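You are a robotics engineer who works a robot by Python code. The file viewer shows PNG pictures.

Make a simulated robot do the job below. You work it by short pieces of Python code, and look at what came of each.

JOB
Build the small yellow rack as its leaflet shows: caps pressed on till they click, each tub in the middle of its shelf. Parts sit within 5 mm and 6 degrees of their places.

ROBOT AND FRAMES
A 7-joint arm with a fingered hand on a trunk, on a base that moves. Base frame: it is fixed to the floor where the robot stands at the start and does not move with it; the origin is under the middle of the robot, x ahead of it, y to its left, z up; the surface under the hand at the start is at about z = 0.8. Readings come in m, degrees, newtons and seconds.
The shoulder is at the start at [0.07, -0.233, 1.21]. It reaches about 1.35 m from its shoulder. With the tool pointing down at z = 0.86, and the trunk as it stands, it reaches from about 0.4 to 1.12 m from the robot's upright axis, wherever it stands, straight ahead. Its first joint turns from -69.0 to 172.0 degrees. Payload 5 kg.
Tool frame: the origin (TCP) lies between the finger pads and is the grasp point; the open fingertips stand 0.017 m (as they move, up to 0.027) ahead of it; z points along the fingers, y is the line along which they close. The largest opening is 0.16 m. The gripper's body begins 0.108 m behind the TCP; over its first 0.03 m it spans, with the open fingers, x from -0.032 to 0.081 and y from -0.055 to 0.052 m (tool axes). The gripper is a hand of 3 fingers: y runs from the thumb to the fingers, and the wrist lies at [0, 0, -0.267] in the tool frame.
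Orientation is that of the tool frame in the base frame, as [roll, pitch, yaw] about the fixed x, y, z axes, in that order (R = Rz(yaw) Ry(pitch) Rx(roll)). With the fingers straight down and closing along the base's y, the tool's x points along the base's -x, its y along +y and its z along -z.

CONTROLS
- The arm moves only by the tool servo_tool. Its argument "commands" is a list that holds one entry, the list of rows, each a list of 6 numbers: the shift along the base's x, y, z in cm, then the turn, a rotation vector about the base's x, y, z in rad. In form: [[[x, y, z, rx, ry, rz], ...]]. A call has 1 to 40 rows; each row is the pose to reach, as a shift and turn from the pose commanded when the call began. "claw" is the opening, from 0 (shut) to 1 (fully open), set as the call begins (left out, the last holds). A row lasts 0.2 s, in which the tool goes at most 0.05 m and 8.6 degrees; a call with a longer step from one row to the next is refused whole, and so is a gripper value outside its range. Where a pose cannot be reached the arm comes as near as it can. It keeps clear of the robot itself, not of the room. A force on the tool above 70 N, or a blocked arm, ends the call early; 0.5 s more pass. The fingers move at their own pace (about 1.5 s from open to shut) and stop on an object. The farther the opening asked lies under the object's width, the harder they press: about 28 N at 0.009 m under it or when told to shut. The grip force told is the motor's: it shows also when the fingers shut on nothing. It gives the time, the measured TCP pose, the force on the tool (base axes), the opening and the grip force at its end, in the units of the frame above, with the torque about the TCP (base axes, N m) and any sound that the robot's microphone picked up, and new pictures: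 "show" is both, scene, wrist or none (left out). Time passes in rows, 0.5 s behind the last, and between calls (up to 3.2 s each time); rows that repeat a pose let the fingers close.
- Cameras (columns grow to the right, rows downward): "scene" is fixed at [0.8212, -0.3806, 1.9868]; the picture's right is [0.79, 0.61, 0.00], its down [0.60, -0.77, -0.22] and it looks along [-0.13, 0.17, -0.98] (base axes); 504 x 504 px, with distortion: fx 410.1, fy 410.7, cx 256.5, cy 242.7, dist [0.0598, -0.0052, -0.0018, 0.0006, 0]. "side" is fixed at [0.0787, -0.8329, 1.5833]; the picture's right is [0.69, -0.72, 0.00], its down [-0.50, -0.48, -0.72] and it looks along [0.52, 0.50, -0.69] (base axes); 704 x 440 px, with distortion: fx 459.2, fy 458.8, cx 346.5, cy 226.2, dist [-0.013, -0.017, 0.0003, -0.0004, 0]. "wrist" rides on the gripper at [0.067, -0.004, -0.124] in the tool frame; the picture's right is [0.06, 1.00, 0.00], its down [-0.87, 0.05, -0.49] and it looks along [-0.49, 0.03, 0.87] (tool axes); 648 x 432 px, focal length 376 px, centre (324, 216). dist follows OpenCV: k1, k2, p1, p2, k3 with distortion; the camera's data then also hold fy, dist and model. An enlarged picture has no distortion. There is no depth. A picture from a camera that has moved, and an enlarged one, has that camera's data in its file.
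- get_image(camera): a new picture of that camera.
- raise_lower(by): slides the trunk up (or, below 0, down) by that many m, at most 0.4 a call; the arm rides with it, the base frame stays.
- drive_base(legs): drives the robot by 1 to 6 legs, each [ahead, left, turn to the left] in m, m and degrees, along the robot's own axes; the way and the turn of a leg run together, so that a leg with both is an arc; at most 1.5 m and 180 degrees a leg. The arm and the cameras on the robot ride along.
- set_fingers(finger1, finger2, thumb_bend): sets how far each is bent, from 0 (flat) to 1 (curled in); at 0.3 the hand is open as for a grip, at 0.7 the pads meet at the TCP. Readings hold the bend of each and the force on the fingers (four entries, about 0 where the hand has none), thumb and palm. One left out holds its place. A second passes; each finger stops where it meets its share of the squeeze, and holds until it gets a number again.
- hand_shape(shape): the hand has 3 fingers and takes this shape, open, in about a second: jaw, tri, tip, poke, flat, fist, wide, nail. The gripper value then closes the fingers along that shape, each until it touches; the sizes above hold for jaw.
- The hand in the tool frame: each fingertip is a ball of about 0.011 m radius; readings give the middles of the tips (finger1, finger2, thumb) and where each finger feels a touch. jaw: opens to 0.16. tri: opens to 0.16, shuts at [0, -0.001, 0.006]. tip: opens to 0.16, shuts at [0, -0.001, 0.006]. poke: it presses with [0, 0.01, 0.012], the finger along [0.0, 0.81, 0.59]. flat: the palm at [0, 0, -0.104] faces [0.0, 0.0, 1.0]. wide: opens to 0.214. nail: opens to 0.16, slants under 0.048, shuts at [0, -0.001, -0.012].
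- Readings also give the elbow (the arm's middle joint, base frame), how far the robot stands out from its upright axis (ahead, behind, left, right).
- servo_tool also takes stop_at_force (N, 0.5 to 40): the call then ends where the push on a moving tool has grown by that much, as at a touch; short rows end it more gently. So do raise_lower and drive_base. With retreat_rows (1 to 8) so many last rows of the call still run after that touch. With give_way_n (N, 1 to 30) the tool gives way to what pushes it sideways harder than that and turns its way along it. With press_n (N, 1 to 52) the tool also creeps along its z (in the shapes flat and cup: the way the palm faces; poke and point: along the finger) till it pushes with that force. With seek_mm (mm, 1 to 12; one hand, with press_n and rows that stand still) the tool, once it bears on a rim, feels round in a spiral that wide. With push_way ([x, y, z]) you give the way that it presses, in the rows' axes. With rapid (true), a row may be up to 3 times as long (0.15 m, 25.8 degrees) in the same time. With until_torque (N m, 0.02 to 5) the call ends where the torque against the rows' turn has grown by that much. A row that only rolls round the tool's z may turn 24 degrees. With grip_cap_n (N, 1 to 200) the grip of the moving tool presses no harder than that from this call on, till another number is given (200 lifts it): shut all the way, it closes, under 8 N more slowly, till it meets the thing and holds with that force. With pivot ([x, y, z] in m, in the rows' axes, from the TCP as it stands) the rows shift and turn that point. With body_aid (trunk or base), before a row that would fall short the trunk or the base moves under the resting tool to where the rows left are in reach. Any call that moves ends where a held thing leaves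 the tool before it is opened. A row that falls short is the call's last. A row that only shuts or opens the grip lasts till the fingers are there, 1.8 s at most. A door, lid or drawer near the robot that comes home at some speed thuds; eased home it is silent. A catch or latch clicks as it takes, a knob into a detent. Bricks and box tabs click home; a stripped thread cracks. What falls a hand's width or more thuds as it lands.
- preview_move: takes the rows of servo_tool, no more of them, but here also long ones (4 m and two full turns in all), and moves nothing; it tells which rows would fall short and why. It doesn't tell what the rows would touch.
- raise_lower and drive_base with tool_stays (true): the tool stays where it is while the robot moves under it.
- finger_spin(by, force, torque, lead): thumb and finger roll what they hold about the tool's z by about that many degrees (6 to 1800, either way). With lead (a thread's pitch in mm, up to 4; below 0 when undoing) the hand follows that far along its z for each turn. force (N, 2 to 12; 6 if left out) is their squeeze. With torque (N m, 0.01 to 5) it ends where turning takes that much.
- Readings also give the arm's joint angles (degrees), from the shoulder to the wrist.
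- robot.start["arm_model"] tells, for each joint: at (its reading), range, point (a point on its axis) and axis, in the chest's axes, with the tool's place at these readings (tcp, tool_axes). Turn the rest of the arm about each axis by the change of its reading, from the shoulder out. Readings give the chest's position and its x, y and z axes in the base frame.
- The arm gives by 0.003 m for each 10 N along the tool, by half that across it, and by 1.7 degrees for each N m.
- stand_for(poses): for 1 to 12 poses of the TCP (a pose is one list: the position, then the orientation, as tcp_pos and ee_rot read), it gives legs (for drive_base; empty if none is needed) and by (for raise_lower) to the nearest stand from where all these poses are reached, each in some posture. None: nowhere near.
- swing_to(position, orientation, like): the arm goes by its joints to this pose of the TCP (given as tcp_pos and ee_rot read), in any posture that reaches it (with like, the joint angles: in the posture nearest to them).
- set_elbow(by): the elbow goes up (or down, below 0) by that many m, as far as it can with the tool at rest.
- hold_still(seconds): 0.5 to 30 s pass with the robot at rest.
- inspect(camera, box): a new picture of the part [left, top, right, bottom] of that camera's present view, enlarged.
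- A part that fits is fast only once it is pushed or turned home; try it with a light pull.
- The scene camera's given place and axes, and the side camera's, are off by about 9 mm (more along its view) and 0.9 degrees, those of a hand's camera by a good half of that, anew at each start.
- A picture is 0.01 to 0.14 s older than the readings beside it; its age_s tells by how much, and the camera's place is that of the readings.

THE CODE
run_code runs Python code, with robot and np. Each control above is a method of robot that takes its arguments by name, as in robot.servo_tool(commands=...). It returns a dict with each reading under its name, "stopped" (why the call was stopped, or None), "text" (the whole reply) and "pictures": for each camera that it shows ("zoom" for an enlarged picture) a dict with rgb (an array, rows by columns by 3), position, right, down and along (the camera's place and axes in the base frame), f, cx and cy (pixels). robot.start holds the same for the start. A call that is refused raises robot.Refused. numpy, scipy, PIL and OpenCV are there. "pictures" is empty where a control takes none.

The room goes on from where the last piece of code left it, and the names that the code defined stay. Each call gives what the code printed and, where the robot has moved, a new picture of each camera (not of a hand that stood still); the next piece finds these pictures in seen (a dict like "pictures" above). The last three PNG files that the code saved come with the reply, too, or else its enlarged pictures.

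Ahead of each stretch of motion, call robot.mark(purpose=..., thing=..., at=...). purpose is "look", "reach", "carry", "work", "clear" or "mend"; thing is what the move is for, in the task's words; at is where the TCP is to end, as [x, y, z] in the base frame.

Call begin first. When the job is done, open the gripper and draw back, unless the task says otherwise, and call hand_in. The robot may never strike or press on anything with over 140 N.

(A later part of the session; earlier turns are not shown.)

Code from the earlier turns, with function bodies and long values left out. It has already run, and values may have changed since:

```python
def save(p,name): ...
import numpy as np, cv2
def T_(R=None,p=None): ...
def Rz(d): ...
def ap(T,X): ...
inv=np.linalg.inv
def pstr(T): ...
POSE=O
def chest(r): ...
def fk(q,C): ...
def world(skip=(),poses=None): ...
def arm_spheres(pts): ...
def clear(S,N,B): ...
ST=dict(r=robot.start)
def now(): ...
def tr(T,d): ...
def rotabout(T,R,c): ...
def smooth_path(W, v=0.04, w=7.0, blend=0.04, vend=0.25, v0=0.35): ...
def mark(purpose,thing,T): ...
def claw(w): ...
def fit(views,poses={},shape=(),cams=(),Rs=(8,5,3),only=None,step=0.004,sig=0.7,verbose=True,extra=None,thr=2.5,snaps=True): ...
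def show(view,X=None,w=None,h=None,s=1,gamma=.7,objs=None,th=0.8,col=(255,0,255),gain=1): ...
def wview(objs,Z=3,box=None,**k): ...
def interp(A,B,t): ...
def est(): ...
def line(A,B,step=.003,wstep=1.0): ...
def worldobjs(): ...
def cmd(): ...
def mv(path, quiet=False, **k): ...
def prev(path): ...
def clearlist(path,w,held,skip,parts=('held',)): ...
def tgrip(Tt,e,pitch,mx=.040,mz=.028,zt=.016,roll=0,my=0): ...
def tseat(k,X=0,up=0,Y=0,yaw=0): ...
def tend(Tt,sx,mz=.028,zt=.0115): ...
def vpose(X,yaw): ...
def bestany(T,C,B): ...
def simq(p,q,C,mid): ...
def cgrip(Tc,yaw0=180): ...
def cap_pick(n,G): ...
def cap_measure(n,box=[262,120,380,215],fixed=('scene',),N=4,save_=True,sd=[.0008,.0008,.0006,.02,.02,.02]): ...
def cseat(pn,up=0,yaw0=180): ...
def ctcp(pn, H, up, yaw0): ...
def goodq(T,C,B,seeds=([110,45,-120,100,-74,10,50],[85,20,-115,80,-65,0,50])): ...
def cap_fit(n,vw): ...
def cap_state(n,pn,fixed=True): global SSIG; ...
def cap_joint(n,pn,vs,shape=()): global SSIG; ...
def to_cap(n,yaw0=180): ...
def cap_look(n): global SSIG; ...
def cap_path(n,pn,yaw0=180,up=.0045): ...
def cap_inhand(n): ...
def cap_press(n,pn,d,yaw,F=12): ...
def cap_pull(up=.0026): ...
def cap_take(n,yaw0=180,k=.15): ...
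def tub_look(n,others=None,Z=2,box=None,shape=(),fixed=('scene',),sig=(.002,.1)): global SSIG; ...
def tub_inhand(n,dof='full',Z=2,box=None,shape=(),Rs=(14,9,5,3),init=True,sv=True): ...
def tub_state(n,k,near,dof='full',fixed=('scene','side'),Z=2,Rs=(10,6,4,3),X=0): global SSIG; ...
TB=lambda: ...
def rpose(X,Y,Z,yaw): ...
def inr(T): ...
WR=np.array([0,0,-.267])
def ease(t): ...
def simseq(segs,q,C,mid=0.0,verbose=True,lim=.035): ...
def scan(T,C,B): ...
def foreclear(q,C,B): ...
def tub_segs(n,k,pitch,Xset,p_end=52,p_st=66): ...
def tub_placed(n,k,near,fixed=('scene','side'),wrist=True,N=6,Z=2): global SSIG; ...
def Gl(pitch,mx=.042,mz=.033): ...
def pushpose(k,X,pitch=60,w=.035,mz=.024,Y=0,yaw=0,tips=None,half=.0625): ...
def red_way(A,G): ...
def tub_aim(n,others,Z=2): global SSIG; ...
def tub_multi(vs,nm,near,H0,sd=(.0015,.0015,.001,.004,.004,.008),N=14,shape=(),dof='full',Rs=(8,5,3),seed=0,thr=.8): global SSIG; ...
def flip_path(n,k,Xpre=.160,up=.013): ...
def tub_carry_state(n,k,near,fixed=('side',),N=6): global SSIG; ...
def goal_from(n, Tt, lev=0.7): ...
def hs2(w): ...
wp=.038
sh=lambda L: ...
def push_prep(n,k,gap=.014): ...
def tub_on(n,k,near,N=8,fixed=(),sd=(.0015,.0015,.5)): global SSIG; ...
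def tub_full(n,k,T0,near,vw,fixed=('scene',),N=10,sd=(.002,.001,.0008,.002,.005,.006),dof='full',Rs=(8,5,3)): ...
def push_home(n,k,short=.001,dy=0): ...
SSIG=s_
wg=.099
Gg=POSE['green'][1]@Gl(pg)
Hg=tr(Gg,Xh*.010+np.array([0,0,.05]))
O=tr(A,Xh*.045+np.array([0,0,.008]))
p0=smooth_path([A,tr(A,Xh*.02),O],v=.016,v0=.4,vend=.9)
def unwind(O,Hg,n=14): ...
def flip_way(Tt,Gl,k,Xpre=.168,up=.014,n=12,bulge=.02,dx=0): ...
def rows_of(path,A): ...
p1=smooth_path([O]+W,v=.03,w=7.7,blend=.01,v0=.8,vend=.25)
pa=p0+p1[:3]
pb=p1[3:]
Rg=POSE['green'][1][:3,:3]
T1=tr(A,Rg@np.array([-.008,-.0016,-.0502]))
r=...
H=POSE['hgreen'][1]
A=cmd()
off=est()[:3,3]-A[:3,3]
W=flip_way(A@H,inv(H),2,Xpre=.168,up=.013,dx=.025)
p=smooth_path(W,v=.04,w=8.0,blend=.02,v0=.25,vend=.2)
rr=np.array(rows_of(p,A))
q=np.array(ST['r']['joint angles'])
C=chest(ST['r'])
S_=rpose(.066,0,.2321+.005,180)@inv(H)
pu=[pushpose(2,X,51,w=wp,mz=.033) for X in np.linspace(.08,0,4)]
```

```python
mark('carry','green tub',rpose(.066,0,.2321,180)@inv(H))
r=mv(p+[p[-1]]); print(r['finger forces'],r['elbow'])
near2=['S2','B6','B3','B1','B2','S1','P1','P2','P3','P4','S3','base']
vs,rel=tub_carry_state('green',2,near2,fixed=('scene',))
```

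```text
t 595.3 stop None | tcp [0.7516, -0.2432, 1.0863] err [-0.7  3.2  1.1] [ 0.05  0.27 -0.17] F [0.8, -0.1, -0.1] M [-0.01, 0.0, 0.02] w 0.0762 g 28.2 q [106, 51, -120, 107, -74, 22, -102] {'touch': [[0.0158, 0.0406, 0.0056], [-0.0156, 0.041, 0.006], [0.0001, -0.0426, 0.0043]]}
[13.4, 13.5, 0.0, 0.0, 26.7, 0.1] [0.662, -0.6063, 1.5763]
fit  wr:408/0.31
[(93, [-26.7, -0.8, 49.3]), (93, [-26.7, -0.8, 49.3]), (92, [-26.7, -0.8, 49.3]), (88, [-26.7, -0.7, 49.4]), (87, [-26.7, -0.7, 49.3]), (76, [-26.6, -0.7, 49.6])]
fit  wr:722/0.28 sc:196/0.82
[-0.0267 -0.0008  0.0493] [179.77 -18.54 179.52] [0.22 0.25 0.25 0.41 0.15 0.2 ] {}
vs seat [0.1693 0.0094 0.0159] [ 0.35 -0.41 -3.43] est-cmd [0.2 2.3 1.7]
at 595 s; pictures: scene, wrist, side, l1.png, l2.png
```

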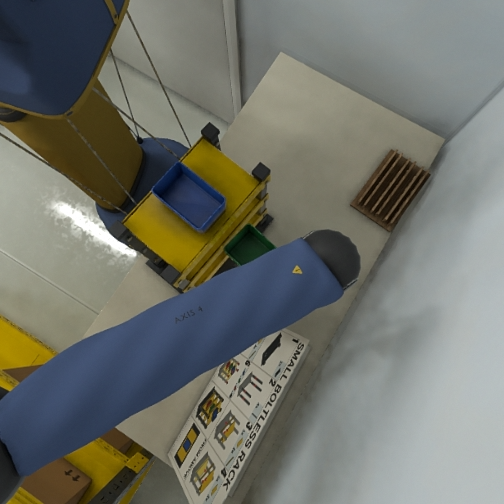

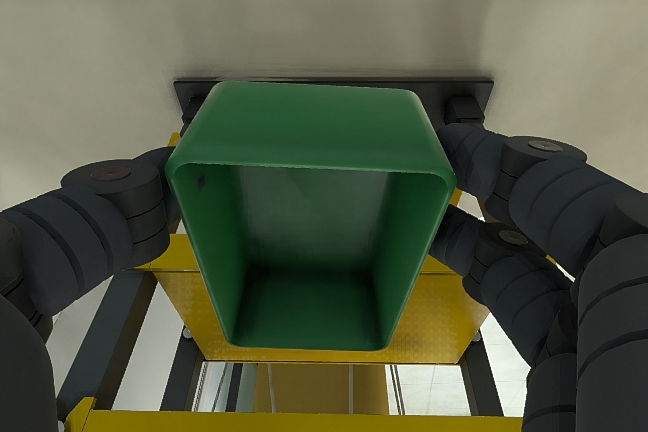

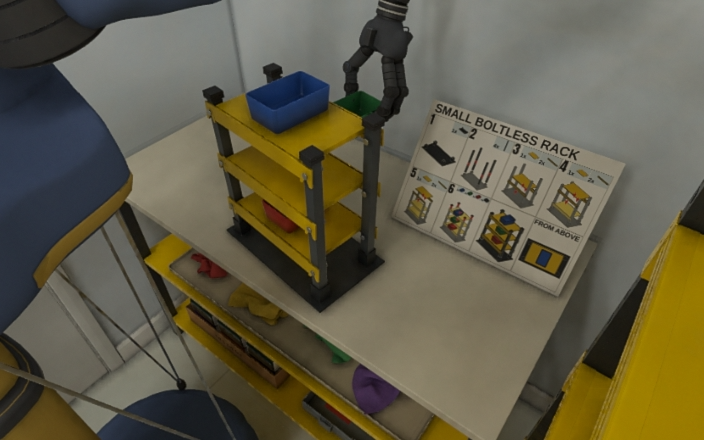

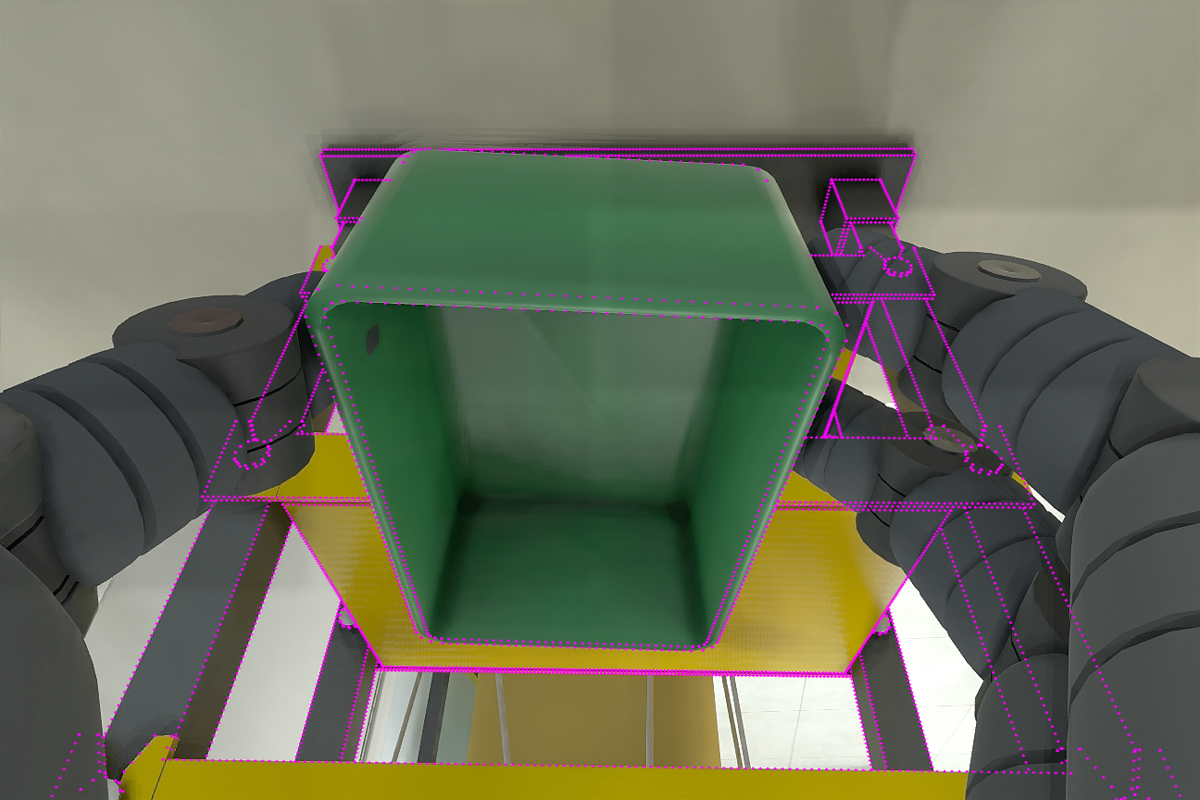

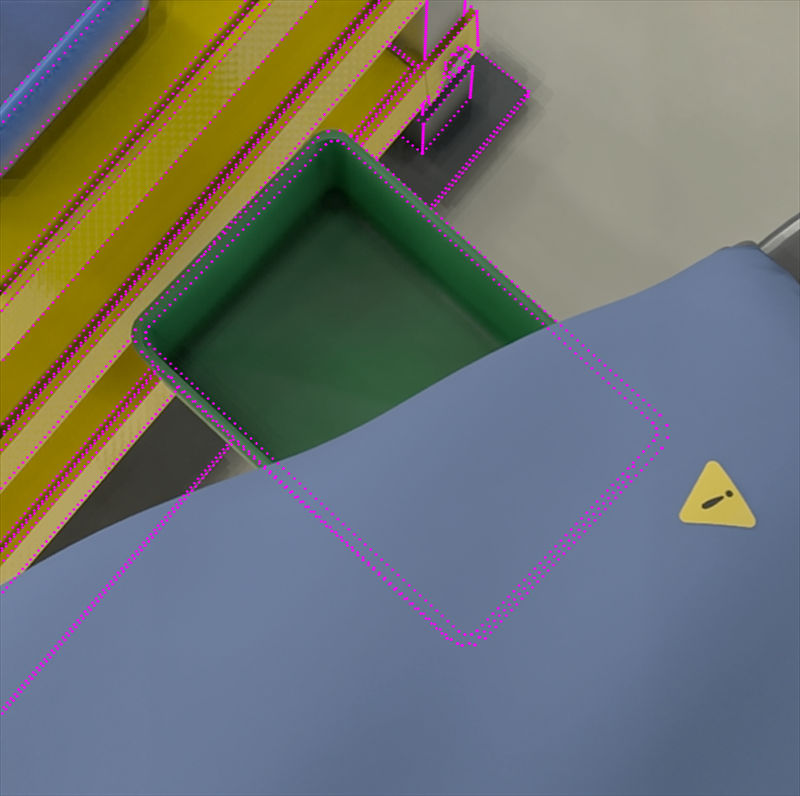

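```python
H=POSE['hgreen'][1]; B=world(('green',))
for X in(.064,.066,.068,.070):
    T=rpose(X,0,.2321+.006,180)@inv(H); HS,HN=hs2(.0765); c=clear(np.c_[ap(T,HS[:,:3]),HS[:,3]],HN,B); print(X,{k:(round(float(d*1000),1),o) for k,(d,o) in c.items() if d<.04})
    T=rpose(X,0,.2321+.001,180)@inv(H); HS,HN=hs2(.104); c=clear(np.c_[ap(T,HS[:,:3]),HS[:,3]],HN,B); print('   open',{k:(round(float(d*1000),1),o) for k,(d,o) in c.items() if d<.04})
T=rpose(.0616,0,.1121+.005,180)@inv(POSE['hred'][1]); HS,HN=hs2(.0765); c=clear(np.c_[ap(T,HS[:,:3]),HS[:,3]],HN,world(('red',))); print('red was',{k:(round(float(d*1000),1),o) for k,(d,o) in c.items() if d<.04})
```

```text
0.064 {'tip': (17.3, 'B3l'), 'finger': (3.1, 'B3l'), 'hub': (6.9, 'B3l')}
   open {'tip': (21.3, 'B3l'), 'finger': (4.5, 'B3l'), 'hub': (7.0, 'B3l')}
0.066 {'tip': (17.9, 'B3l'), 'finger': (5.1, 'B3l'), 'hub': (8.9, 'B3l')}
   open {'tip': (21.9, 'B3l'), 'finger': (6.4, 'B3l'), 'hub': (9.0, 'B3l')}
0.068 {'tip': (18.6, 'B3l'), 'finger': (7.0, 'B3l'), 'hub': (10.9, 'B3l')}
   open {'tip': (22.5, 'B3l'), 'finger': (8.2, 'B3l'), 'hub': (11.0, 'B3l')}
0.07 {'tip': (19.4, 'B3l'), 'finger': (9.0, 'B3l'), 'hub': (12.9, 'B3l')}
   open {'tip': (23.3, 'B3l'), 'finger': (10.2, 'B3l'), 'hub': (13.0, 'B3l')}
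red was {'tip': (18.4, 'B6'), 'finger': (6.1, 'B6'), 'hub': (10.1, 'B6'), 'palm': (39.2, 'B3l'), 'flange': (38.9, 'B3l')}
at 595 s; pictures: none, as the robot has not moved
```

```python
T1=goal_from('green',rpose(.068,.0005,.2321+.0058,180),lev=.92); Tm=goal_from('green',rpose(.115,.001,.2321+.011,180),lev=.92)
p=smooth_path([cmd(),Tm,T1],v=.018,w=3,blend=.02,v0=.4,vend=.18); print(len(p))
r=mv(p)
vs,rel=tub_carry_state('green',2,near2,N=3,fixed=())
```

```text
8
t 597.2 stop None | tcp [0.6494, -0.2472, 1.0773] err [-1.8  2.9  2.4] [ 0.25 -0.21  0.01] F [0.0, 0.4, -0.5] M [-0.01, -0.04, -0.01] w 0.0762 g 28.3 q [105, 54, -119, 121, -73, 17, -94] {'touch': [[0.0149, 0.0393, 0.0049], [-0.0149, 0.0412, 0.0057], [0.0003, -0.0422, 0.0039]]}
fit  wr:606/0.47
[(95, [-26.6, -0.7, 49.5]), (95, [-26.6, -0.7, 49.5]), (94, [-26.7, -0.6, 49.5])]
fit  wr:988/0.41
[-0.0266 -0.0007  0.0495] [179.99 -18.59 179.32] [0.22 0.24 0.26 0.38 0.15 0.2 ] {}
vs seat [0.0666 0.0001 0.006 ] [ 0.   -0.55  0.04] est-cmd [-1.4  2.1  2.4]
at 597 s; pictures: scene, wrist, side, l1.png
```

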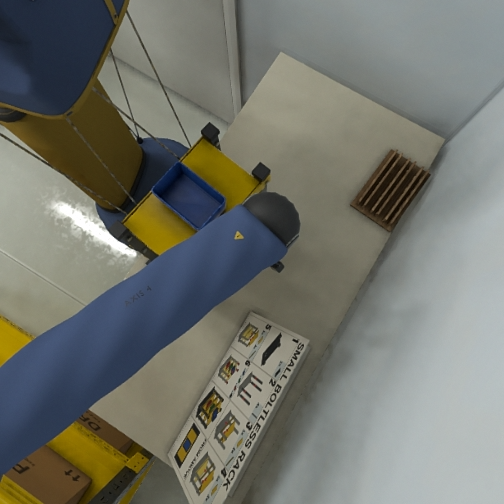

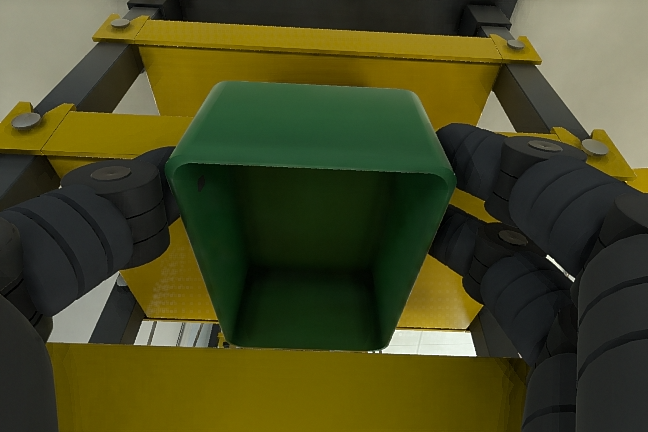

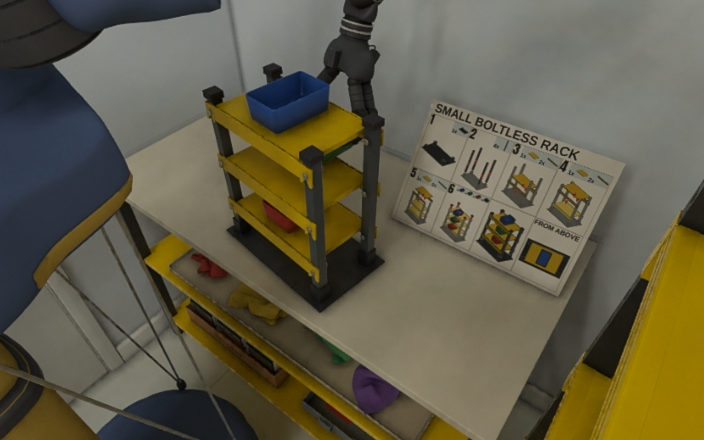

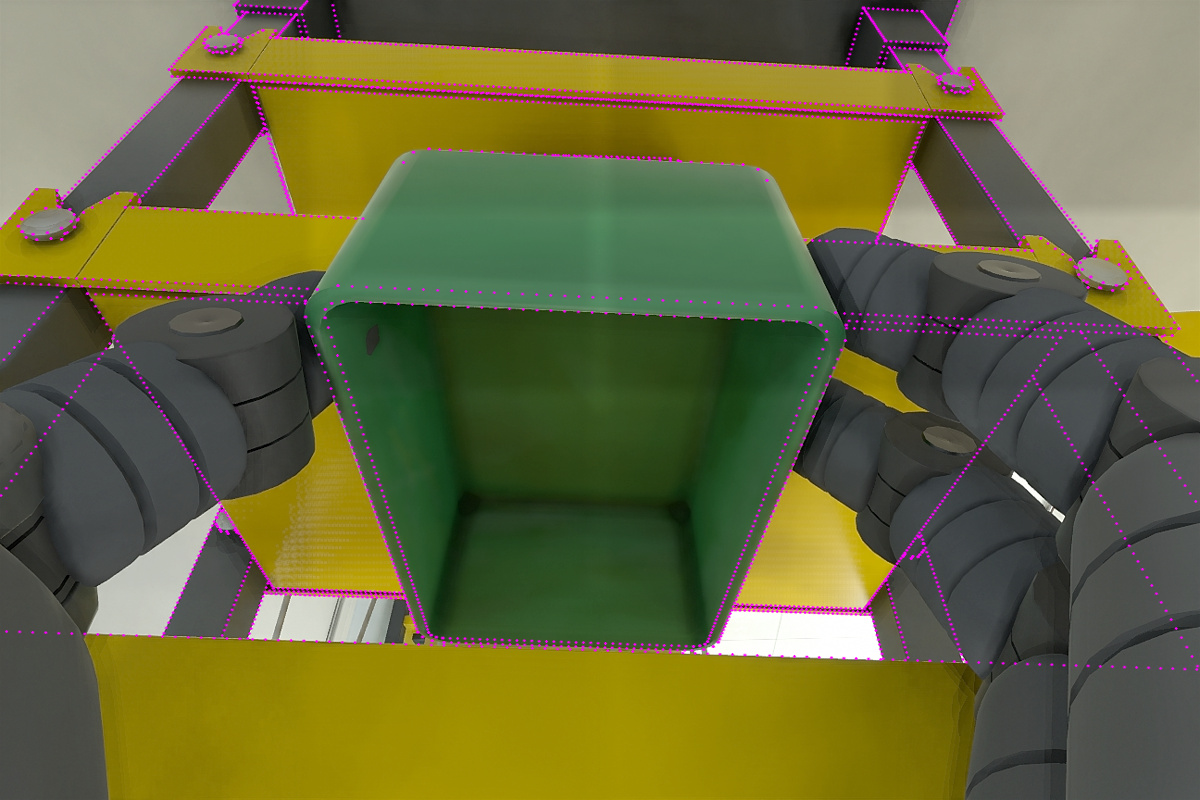

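```python
A=cmd(); z=now()[2,3]
r=mv([tr(A,[0,0,-d]) for d in(.0018,.0032,.0044,.0055,.0066,.0077,.0088)],stop_at_force=3); print(round((z-now()[2,3])*1000,1),r['finger forces'])
vs,rel=tub_carry_state('green',2,near2,N=3,fixed=())
```

```text
t 598.9 stop stopped in row 6: the force on the tool changed by as much as was asked; the commanded pose now lies on the row's line, as far along as the tool got | tcp [0.6486, -0.2482, 1.0707] err [-2.6  1.9 -0. ] [ 0.25 -0.11 -0.09] F [0.3, 0.5, -0.6] M [0.0, 0.02, 0.04] w 0.0761 g 27.6 q [105, 54, -119, 120, -73, 17, -94] {'touch': [[0.0144, 0.0395, 0.0049], [-0.0146, 0.041, 0.0061], [0.0005, -0.042, 0.0038]]}
6.6 [13.4, 14.5, 0.1, 0.1, 27.8, 0.0]
fit  wr:606/0.50
[(99, [-26.9, -0.6, 49.2]), (99, [-26.9, -0.6, 49.2]), (98, [-26.9, -0.6, 49.2])]
fit  wr:982/0.42
[-0.0269 -0.0006  0.0492] [-179.96  -18.25  179.3 ] [0.22 0.24 0.25 0.38 0.15 0.19] {}
vs seat [ 0.066  -0.0007  0.0008] [-0.04 -0.08  0.02] est-cmd [-1.8  1.3  1. ]
at 599 s; pictures: scene, wrist, side, l1.png
```

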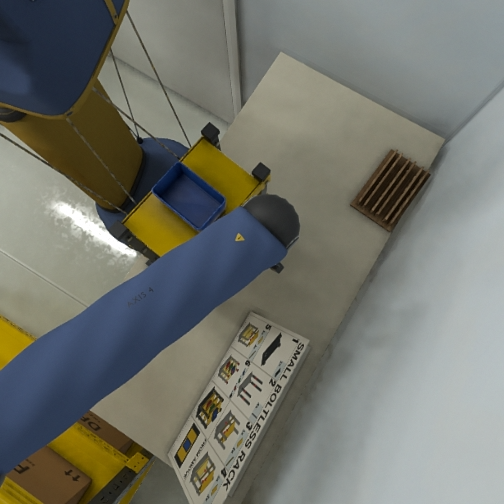

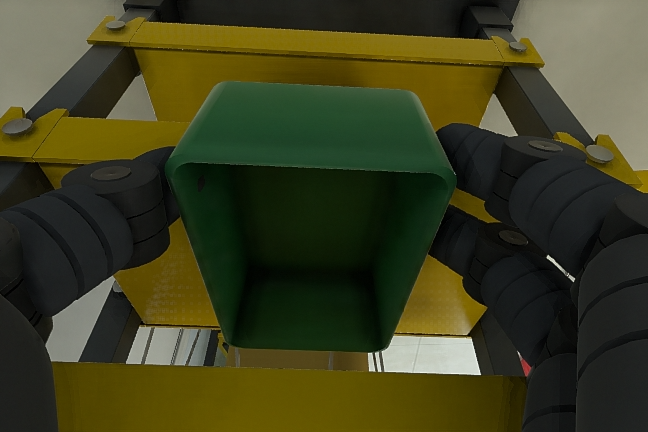

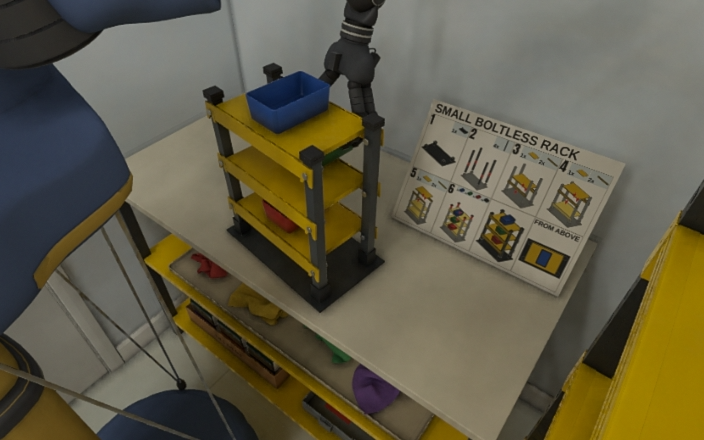

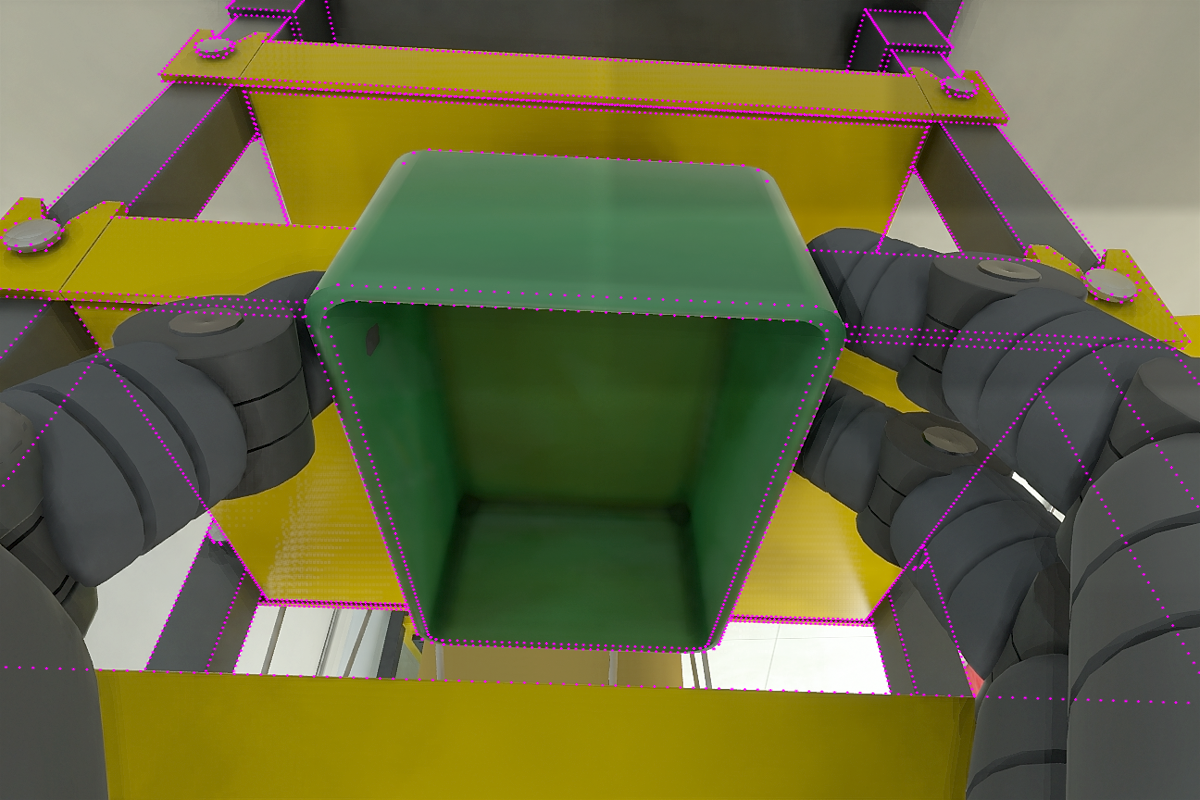

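```python
POSE['green'][1]=rpose(.066,-.0007,.2331,180.0)
def push_prep(n,k,gap=.014,yaw=-1.3):
    A=cmd(); off=est()[:3,3]-A[:3,3]; t=inr(POSE[n][1]); Xh=TB()[:3,0]
    P0=pushpose(k,t[0,3]+gap,51,w=wp,mz=.033,Y=t[1,3]); c=ap(tseat(k),[t[0,3]+gap+.0735,t[1,3],0])
    P0=tr(rotabout(P0,Rz(yaw)[:3,:3],c),-off)
    O=T_(interp(A,P0,.35)[:3,:3],A[:3,3]+Xh*.062); A1=tr(A,[0,0,-.0004])
    a=[A1,A1]+smooth_path([A1,T_(A[:3,:3],A1[:3,3]+Xh*.022),O],v=.016,w=4,blend=.01,v0=.4,vend=.5)
    return a,line(O,P0,.004,4.5),off
a,b,off=push_prep('green',2); sh=lambda L:[tr(T,off) for T in L]
pu=line(b[-1],tr(b[-1],-TB()[:3,0]*.079),.015)
q=np.array(ST['r']['joint angles']); C=chest(ST['r'])
simseq([('out',sh(a[2:]),.104,None,()),('turn',sh(b),.07,None,()),('push',sh(pu),wp,None,('green',))],q,C,.003,lim=.045)
prev(a+b+pu)
for T in sh(a[-1:]+b[-1:]+pu[-1:]): print((ap(inv(tseat(2))@T,np.array([[.015,.029,.0057],[-.015,.029,.0057],[0,-.031,.004]]))*1000).round(1).tolist())
```

```text
out      n 5 e0.0000 m  9 [104, 50, -121, 106, -75, 28, -111] end [104, 50, -121, 106, -75, 28, -111] elb [ 0.67 -0.61  1.56] {'tip': '8 green@0', 'finger': '14 B3l@0'}
turn     n 4 e0.0000 m  5 [101, 46, -124, 96, -78, 41, -129] end [101, 46, -124, 96, -78, 41, -129] elb [ 0.69 -0.57  1.55] {'finger': '25 green@3', 'tip': '10 green@3'}
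push     n 6 e0.0000 m  6 [101, 46, -123, 99, -78, 41, -127] end [100, 50, -121, 109, -75, 37, -119] elb [ 0.67 -0.61  1.54] {'finger': '8 B3l@5', 'tip': '8 B6@5'}
preview: every row is in reach
[[181.8, -29.3, 26.3], [154.8, -31.6, 39.2], [165.2, 29.4, 36.9]]
[[175.7, -24.7, 14.1], [153.0, -31.9, 32.4], [154.7, 30.0, 34.3]]
[[96.7, -24.7, 14.1], [74.0, -31.9, 32.4], [75.7, 30.0, 34.3]]
at 599 s; pictures: scene, wrist, side
```

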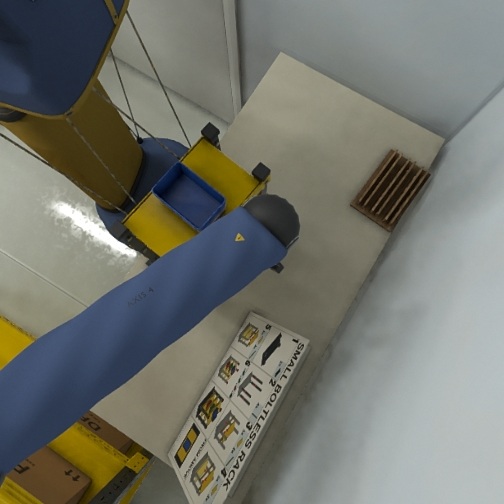

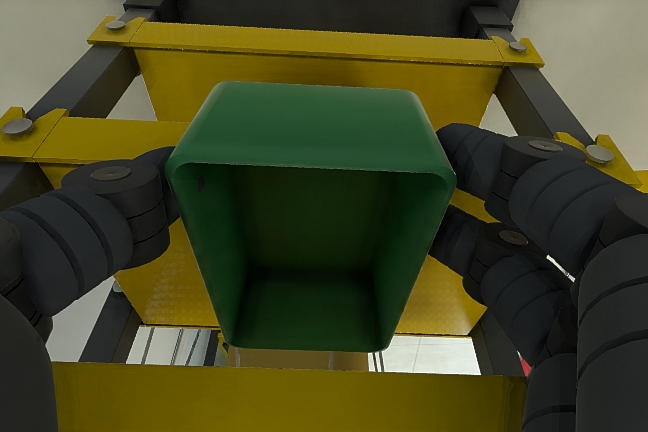

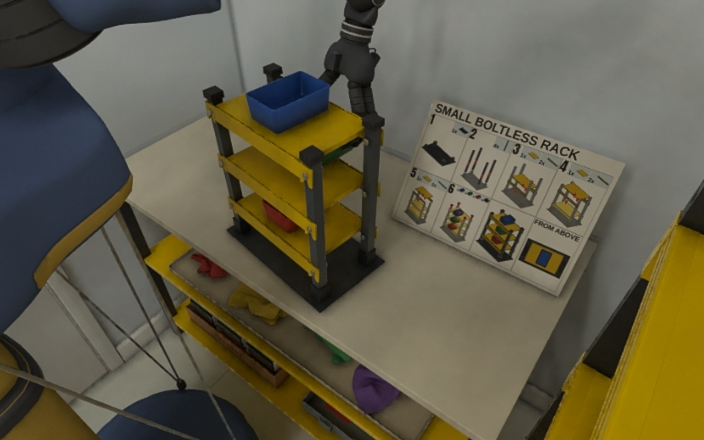

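```python
mark('clear','green tub',a[-1]); r=mv(a,claw=claw(.104))
mark('reach','green tub',b[-1]); r=mv(b+[b[-1]],claw=claw(wp)); print(r['fingertips'],r['finger forces'])
def lock_rack(near,k):
    global SSIG
    vw=wview(worldobjs(),Z=2); vw['balls']=[(c,r_-.002) for c,r_ in vw['balls']]
    s_=SSIG.copy(); SSIG=np.r_[[.004]*3,[np.radians(.3)]*3]; fit([vw],only=near,Rs=(14,9,5,3),step=.003); SSIG=s_
    print('tips',(ap(inv(tseat(k))@est(),np.array(ST['r']['fingertips']))*1000).round(1).tolist(),'est-cmd',((est()[:3,3]-cmd()[:3,3])*1000).round(1)); return vw
vw=lock_rack(near2,2)
vs=tub_full('green',2,rpose(.066,-.0007,.2336,180),near2,vw,N=8,sd=(.0012,.001,.0006,.002,.004,.005))
```

```text
t 601.8 stop None | tcp [0.7136, -0.2473, 1.0706] err [ 0.4  4.5 -0.1] [ 0.34  0.28 -0.34] F [-0.1, -0.1, -0.7] M [-0.04, 0.04, -0.02] w 0.1003 g 0.2 q [103, 51, -120, 106, -75, 27, -110] {}
t 603.3 stop None | tcp [0.7057, -0.2496, 1.0638] err [-1.4  0.6 -0.1] [ 0.04 -0.05  0.03] F [0.8, 1.0, 0.1] M [0.02, 0.02, 0.0] w 0.0397 g 0.1 q [103, 46, -127, 98, -76, 42, -127] {}
[[0.0151, 0.0286, 0.0059], [-0.0148, 0.0293, 0.0061], [0.0004, -0.0308, 0.0042]] [0.0, 0.1, 0.0, 0.1, 0.0, 0.0]
fit  wr:482/0.38
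tips [[176.8, -23.8, 13.6], [154.1, -31.7, 31.5], [156.1, 30.3, 33.6]] est-cmd [-0.6  1.7  0.6]
[(159, [66.0, -0.5, 1.5]), (150, [66.0, -1.5, 1.9]), (143, [66.1, -1.7, 1.9]), (133, [67.8, -1.7, 1.9]), (133, [67.8, -1.6, 1.9]), (130, [67.6, -1.1, 1.2]), (130, [67.6, -1.1, 1.2]), (122, [67.7, -0.9, 1.2])]
fit  wr:826/0.41 sc:876/0.84
green vs middle [ 0.066  -0.0006  0.0015] [0.35 0.04 0.03] [0.18 0.28 0.2  0.36 0.18 0.26]
at 603 s; pictures: scene, wrist, side, l1.png, l2.png
```

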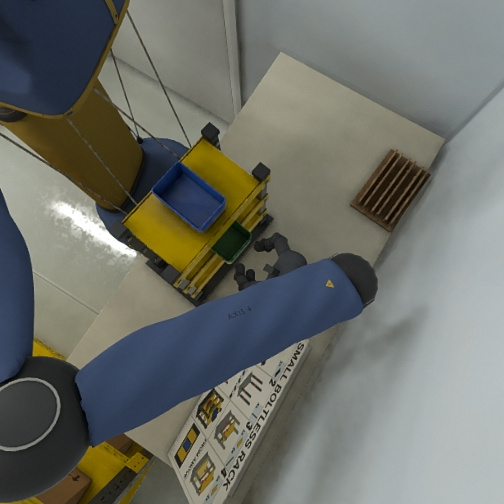

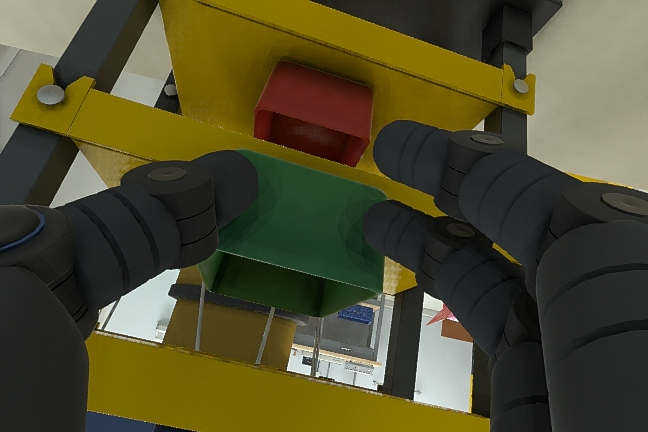

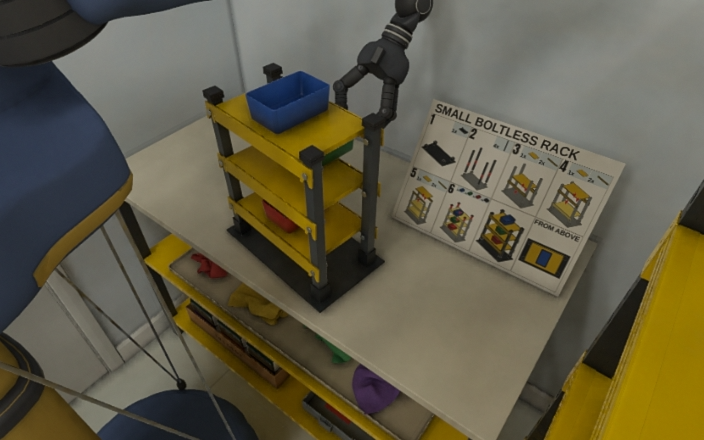

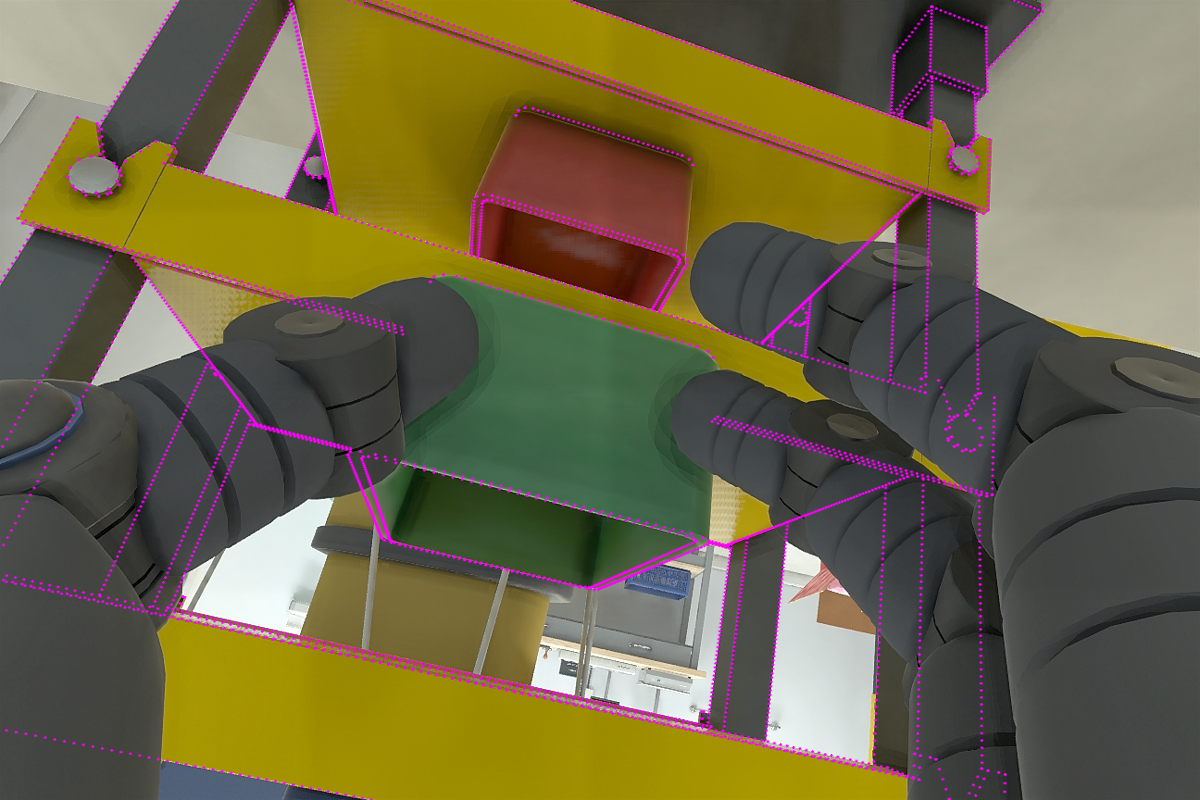

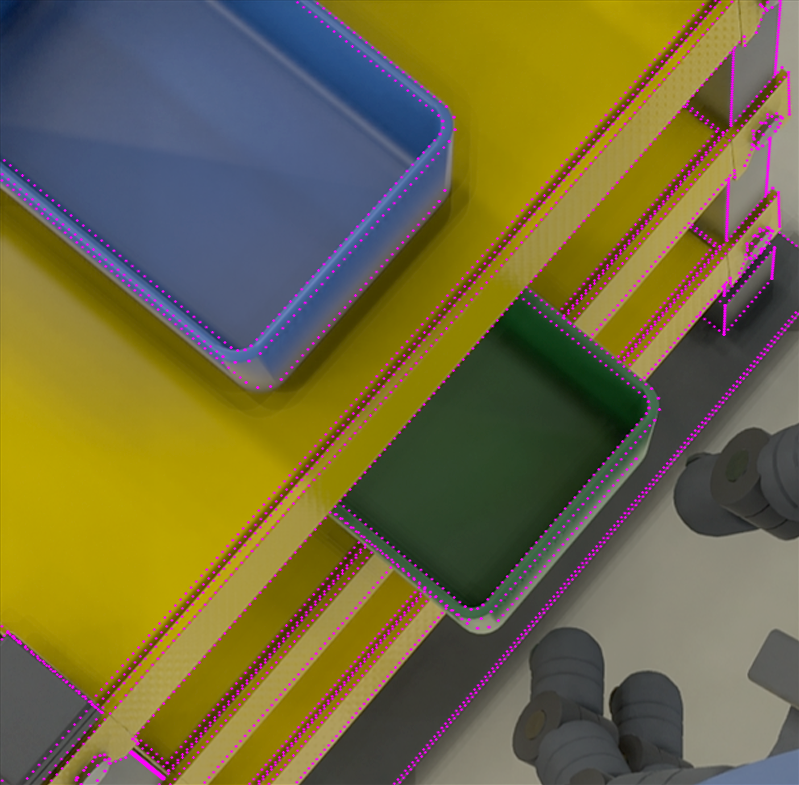

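```python
r=push_home('green',2,short=.0015,dy=.0004)
vw=lock_rack(near2,2)
vs=tub_full('green',2,rpose(0,0,.2336,180),near2,vw,fixed=('side',),N=14,sd=(.0015,.0012,.0006,.002,.004,.012))
```

```text
push 78.9
t 606.9 stop None | tcp [0.6277, -0.2467, 1.0649] err [-0.6  0.9  1. ] [-0.03 -0.07  0.09] F [0.3, -0.2, -0.1] M [0.0, 0.01, 0.02] w 0.0381 g 0.0 q [102, 50, -124, 110, -72, 37, -118] {}
[0.0, 0.1, 0.0, 0.1, 0.2, 0.0]
fit  wr:218/0.56
tips [[98.3, -23.7, 13.8], [75.7, -31.6, 31.7], [76.9, 31.1, 33.7]] est-cmd [-0.2  1.4  0.8]
[(132, [-1.8, 0.4, 0.8]), (131, [-2.0, 0.1, 0.8]), (127, [0.1, -0.6, 2.0]), (121, [-0.0, -0.8, 2.0]), (115, [-0.4, -1.0, 1.8]), (113, [-1.9, -0.1, 1.2]), (110, [-2.1, -1.1, 1.4]), (110, [0.4, 1.3, 1.9]), (110, [-0.2, -1.1, 1.8]), (107, [-2.1, -0.9, 1.5]), (101, [0.0, 0.3, 1.5]), (100, [-0.9, -0.2, 1.8]), (99, [-0.9, -0.2, 1.8]), (99, [0.7, 0.2, 1.2])]
fit  wr:428/0.53 si:426/0.88
green vs middle [-0.0018  0.0003  0.0008] [-0.6  -0.26  0.17] [0.35 0.26 0.15 0.29 0.18 0.27]
at 607 s; pictures: scene, wrist, side, l1.png, l2.png
```

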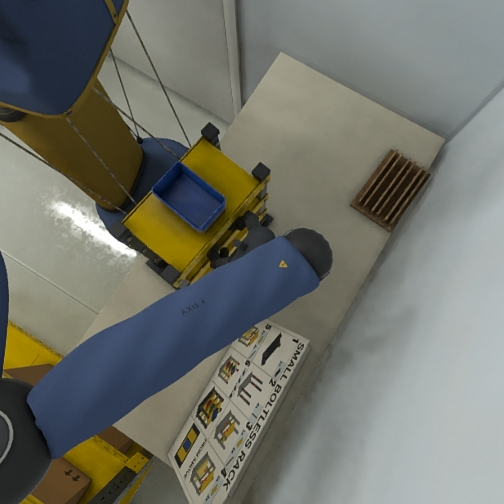

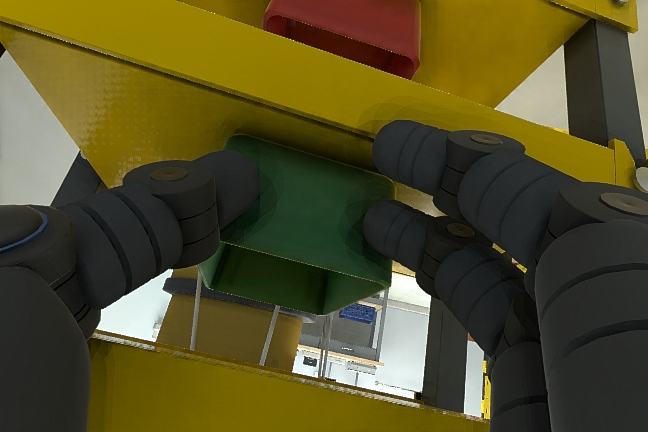

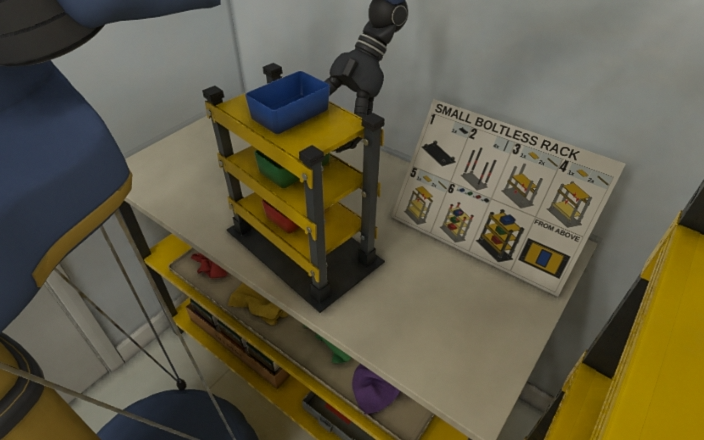

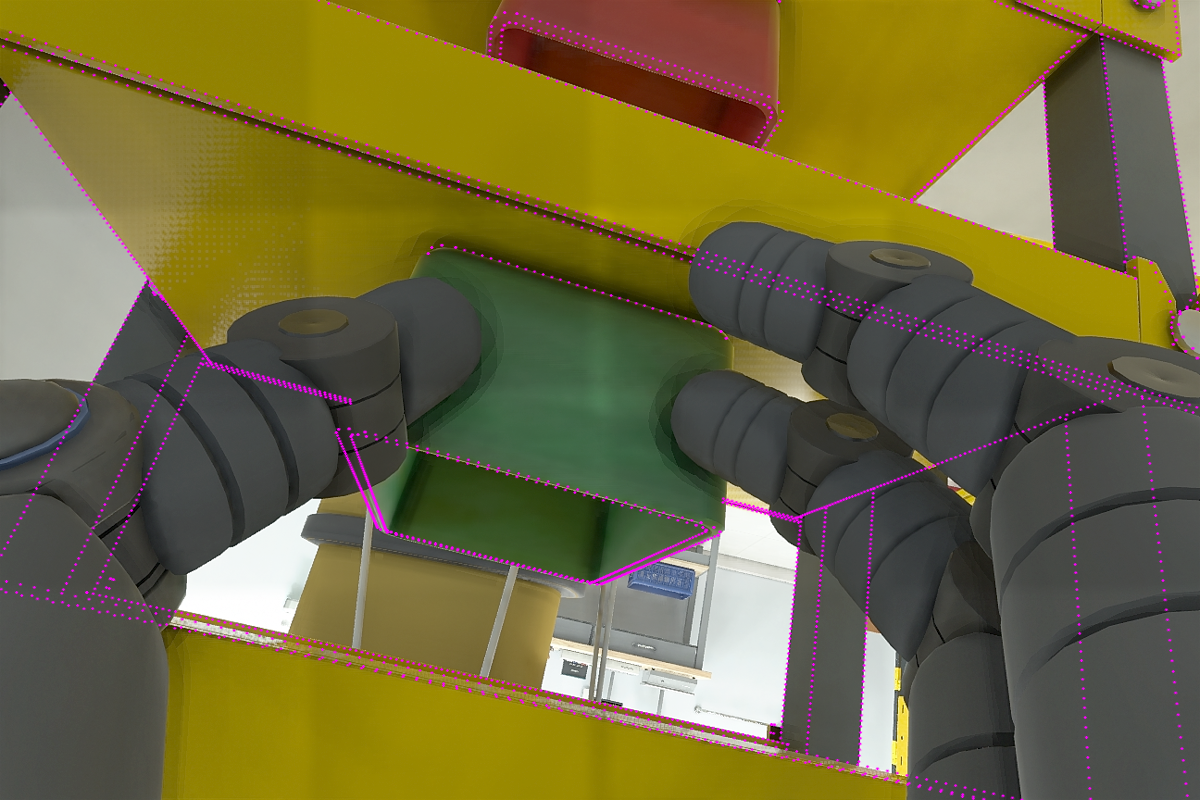

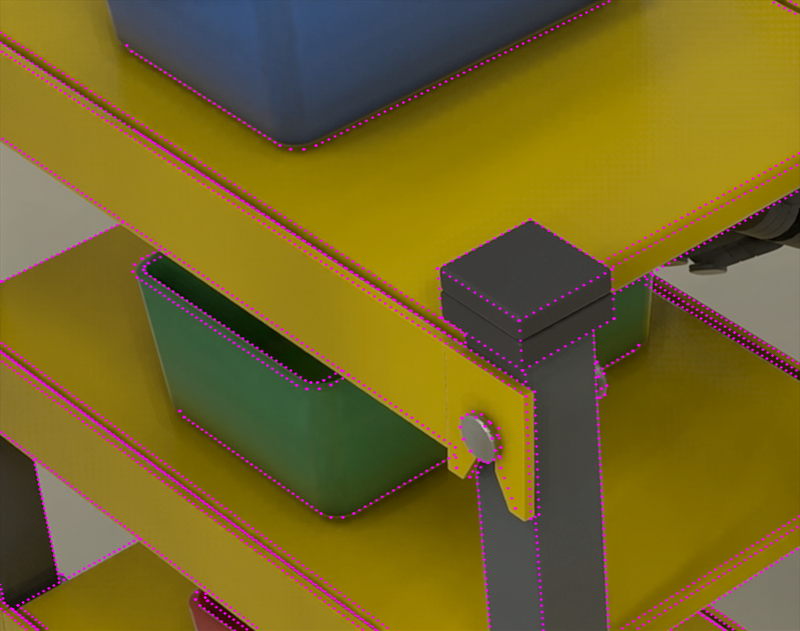

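```python
POSE['green'][1]=rpose(-.0005,-.0004,.2331,180.2)
A=cmd(); Xh=TB()[:3,0]
O=tr(A,Xh*.06+np.array([0,0,.01]))
Rend=(rpose(0,0,0,180)@Gl(80))[:3,:3]
E=T_(Rend,ap(TB(),[.25,.06,.47]))
p0=smooth_path([A,tr(A,Xh*.025),O],v=.018,v0=.4,vend=.8)
p1=smooth_path([O,T_(interp(O,E,.45)[:3,:3],ap(TB(),[.205,.012,.33])),E],v=.035,w=6,blend=.03,v0=.6,vend=.2)
q=np.array(ST['r']['joint angles']); C=chest(ST['r'])
simseq([('out',p0,wp,None,('green',)),('up',p1,.16,None,())],q,C,.003,lim=.09); prev(p0+p1)
```

```text
out      n 5 e0.0000 m  8 [103, 46, -126, 100, -76, 42, -126] end [103, 46, -126, 100, -76, 42, -126] elb [ 0.69 -0.58  1.56] {'fore': '100 back@4', 'wrist': '78 back@4', 'tip': '15 B6@0', 'finger': '16 B3l@0', 'palm': '57 B3@0'}
up       n 9 e0.0000 m  3 [121, 44, -119, 105, -80, 29, -103] end [121, 44, -119, 105, -80, 29, -103] elb [ 0.65 -0.57  1.69] {'fore': '100 back@0', 'wrist': '71 back@2', 'cam': '67 back@8', 'finger': '64 B3l@0', 'tip': '52 B3l@0'}
preview: every row is in reach
at 607 s; pictures: scene, wrist, side
```

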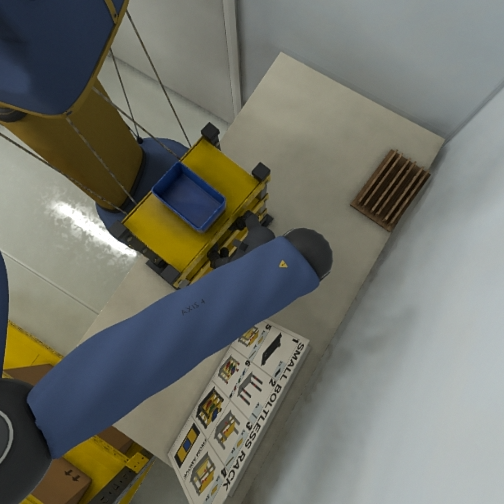

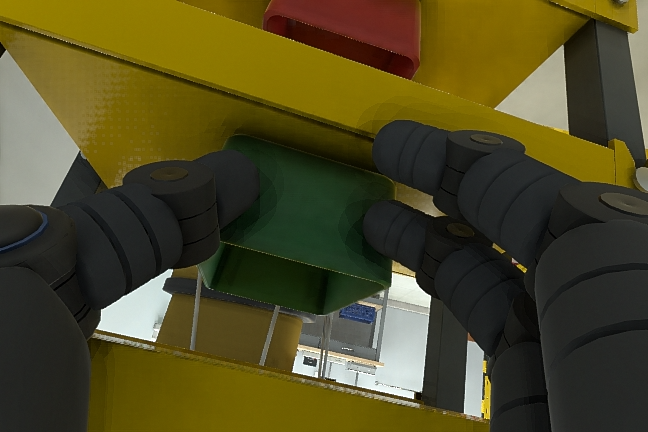

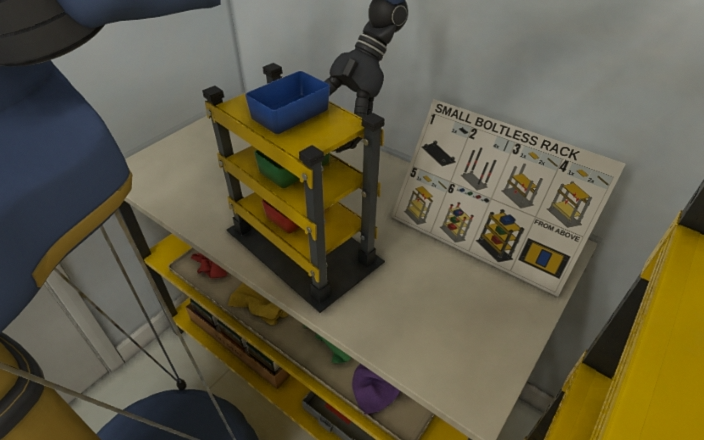

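```python
mark('clear','green tub',E); r=mv(p0)
vw=lock_rack(near2,2)
vsG=tub_full('green',2,rpose(0,-.0004,.2334,180.2),near2,vw,fixed=('side',),N=10,sd=(.001,.001,.0005,.002,.003,.008))
save(show(vsG[1],w=800),'l3.png')
vsR=tub_full('red',1,rpose(-.001,-.0014,.1134,181.4),near2,vw,fixed=('side',),N=10,sd=(.001,.001,.0005,.002,.003,.008))
```

```text
t 608.3 stop None | tcp [0.6863, -0.2467, 1.0736] err [-1.9  2.6 -0.3] [ 0.2  -0.    0.01] F [-1.0, -0.1, -0.6] M [0.02, 0.04, 0.01] w 0.0381 g 0.0 q [104, 47, -126, 101, -75, 42, -125] {}
fit  wr:441/0.42
tips [[158.1, -23.4, 23.5], [135.5, -31.3, 41.4], [136.7, 31.4, 43.5]] est-cmd [-0.4  1.7  0.6]
[(135, [-0.2, -1.0, 1.8]), (133, [-0.1, -1.1, 1.8]), (124, [-2.4, -1.2, 1.4]), (121, [1.2, 0.6, 0.9]), (121, [-0.4, -0.7, 1.9]), (120, [-2.5, -1.2, 1.5]), (118, [-2.5, -0.8, 1.3]), (117, [-0.5, -0.5, 1.7]), (116, [0.2, 0.3, 1.3]), (112, [1.1, 0.5, 1.0])]
fit  wr:764/0.42 si:419/0.67
green vs middle [-0.0002 -0.001   0.0018] [-0.77 -0.06 -0.29] [0.5  0.28 0.21 0.38 0.24 0.3 ]
[(77, [-2.1, -0.9, 1.8]), (76, [-2.0, -0.9, 1.8]), (74, [-2.1, -1.0, 1.8]), (74, [-2.0, -0.7, 1.8]), (73, [-2.0, -0.7, 1.8]), (72, [-2.0, -0.7, 1.8]), (67, [-4.2, -2.2, 1.5]), (64, [-3.1, -0.7, 1.0]), (56, [-1.4, -2.6, 2.7]), (54, [-1.1, -2.6, 3.0])]
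fit  wr:696/0.42 si:611/0.81
red vs middle [-0.0021 -0.0009  0.0018] [-0.07  0.4   1.78] [0.58 0.46 0.22 0.53 0.36 0.35]
at 608 s; pictures: scene, wrist, side, l3.png, l1.png, l2.png
```

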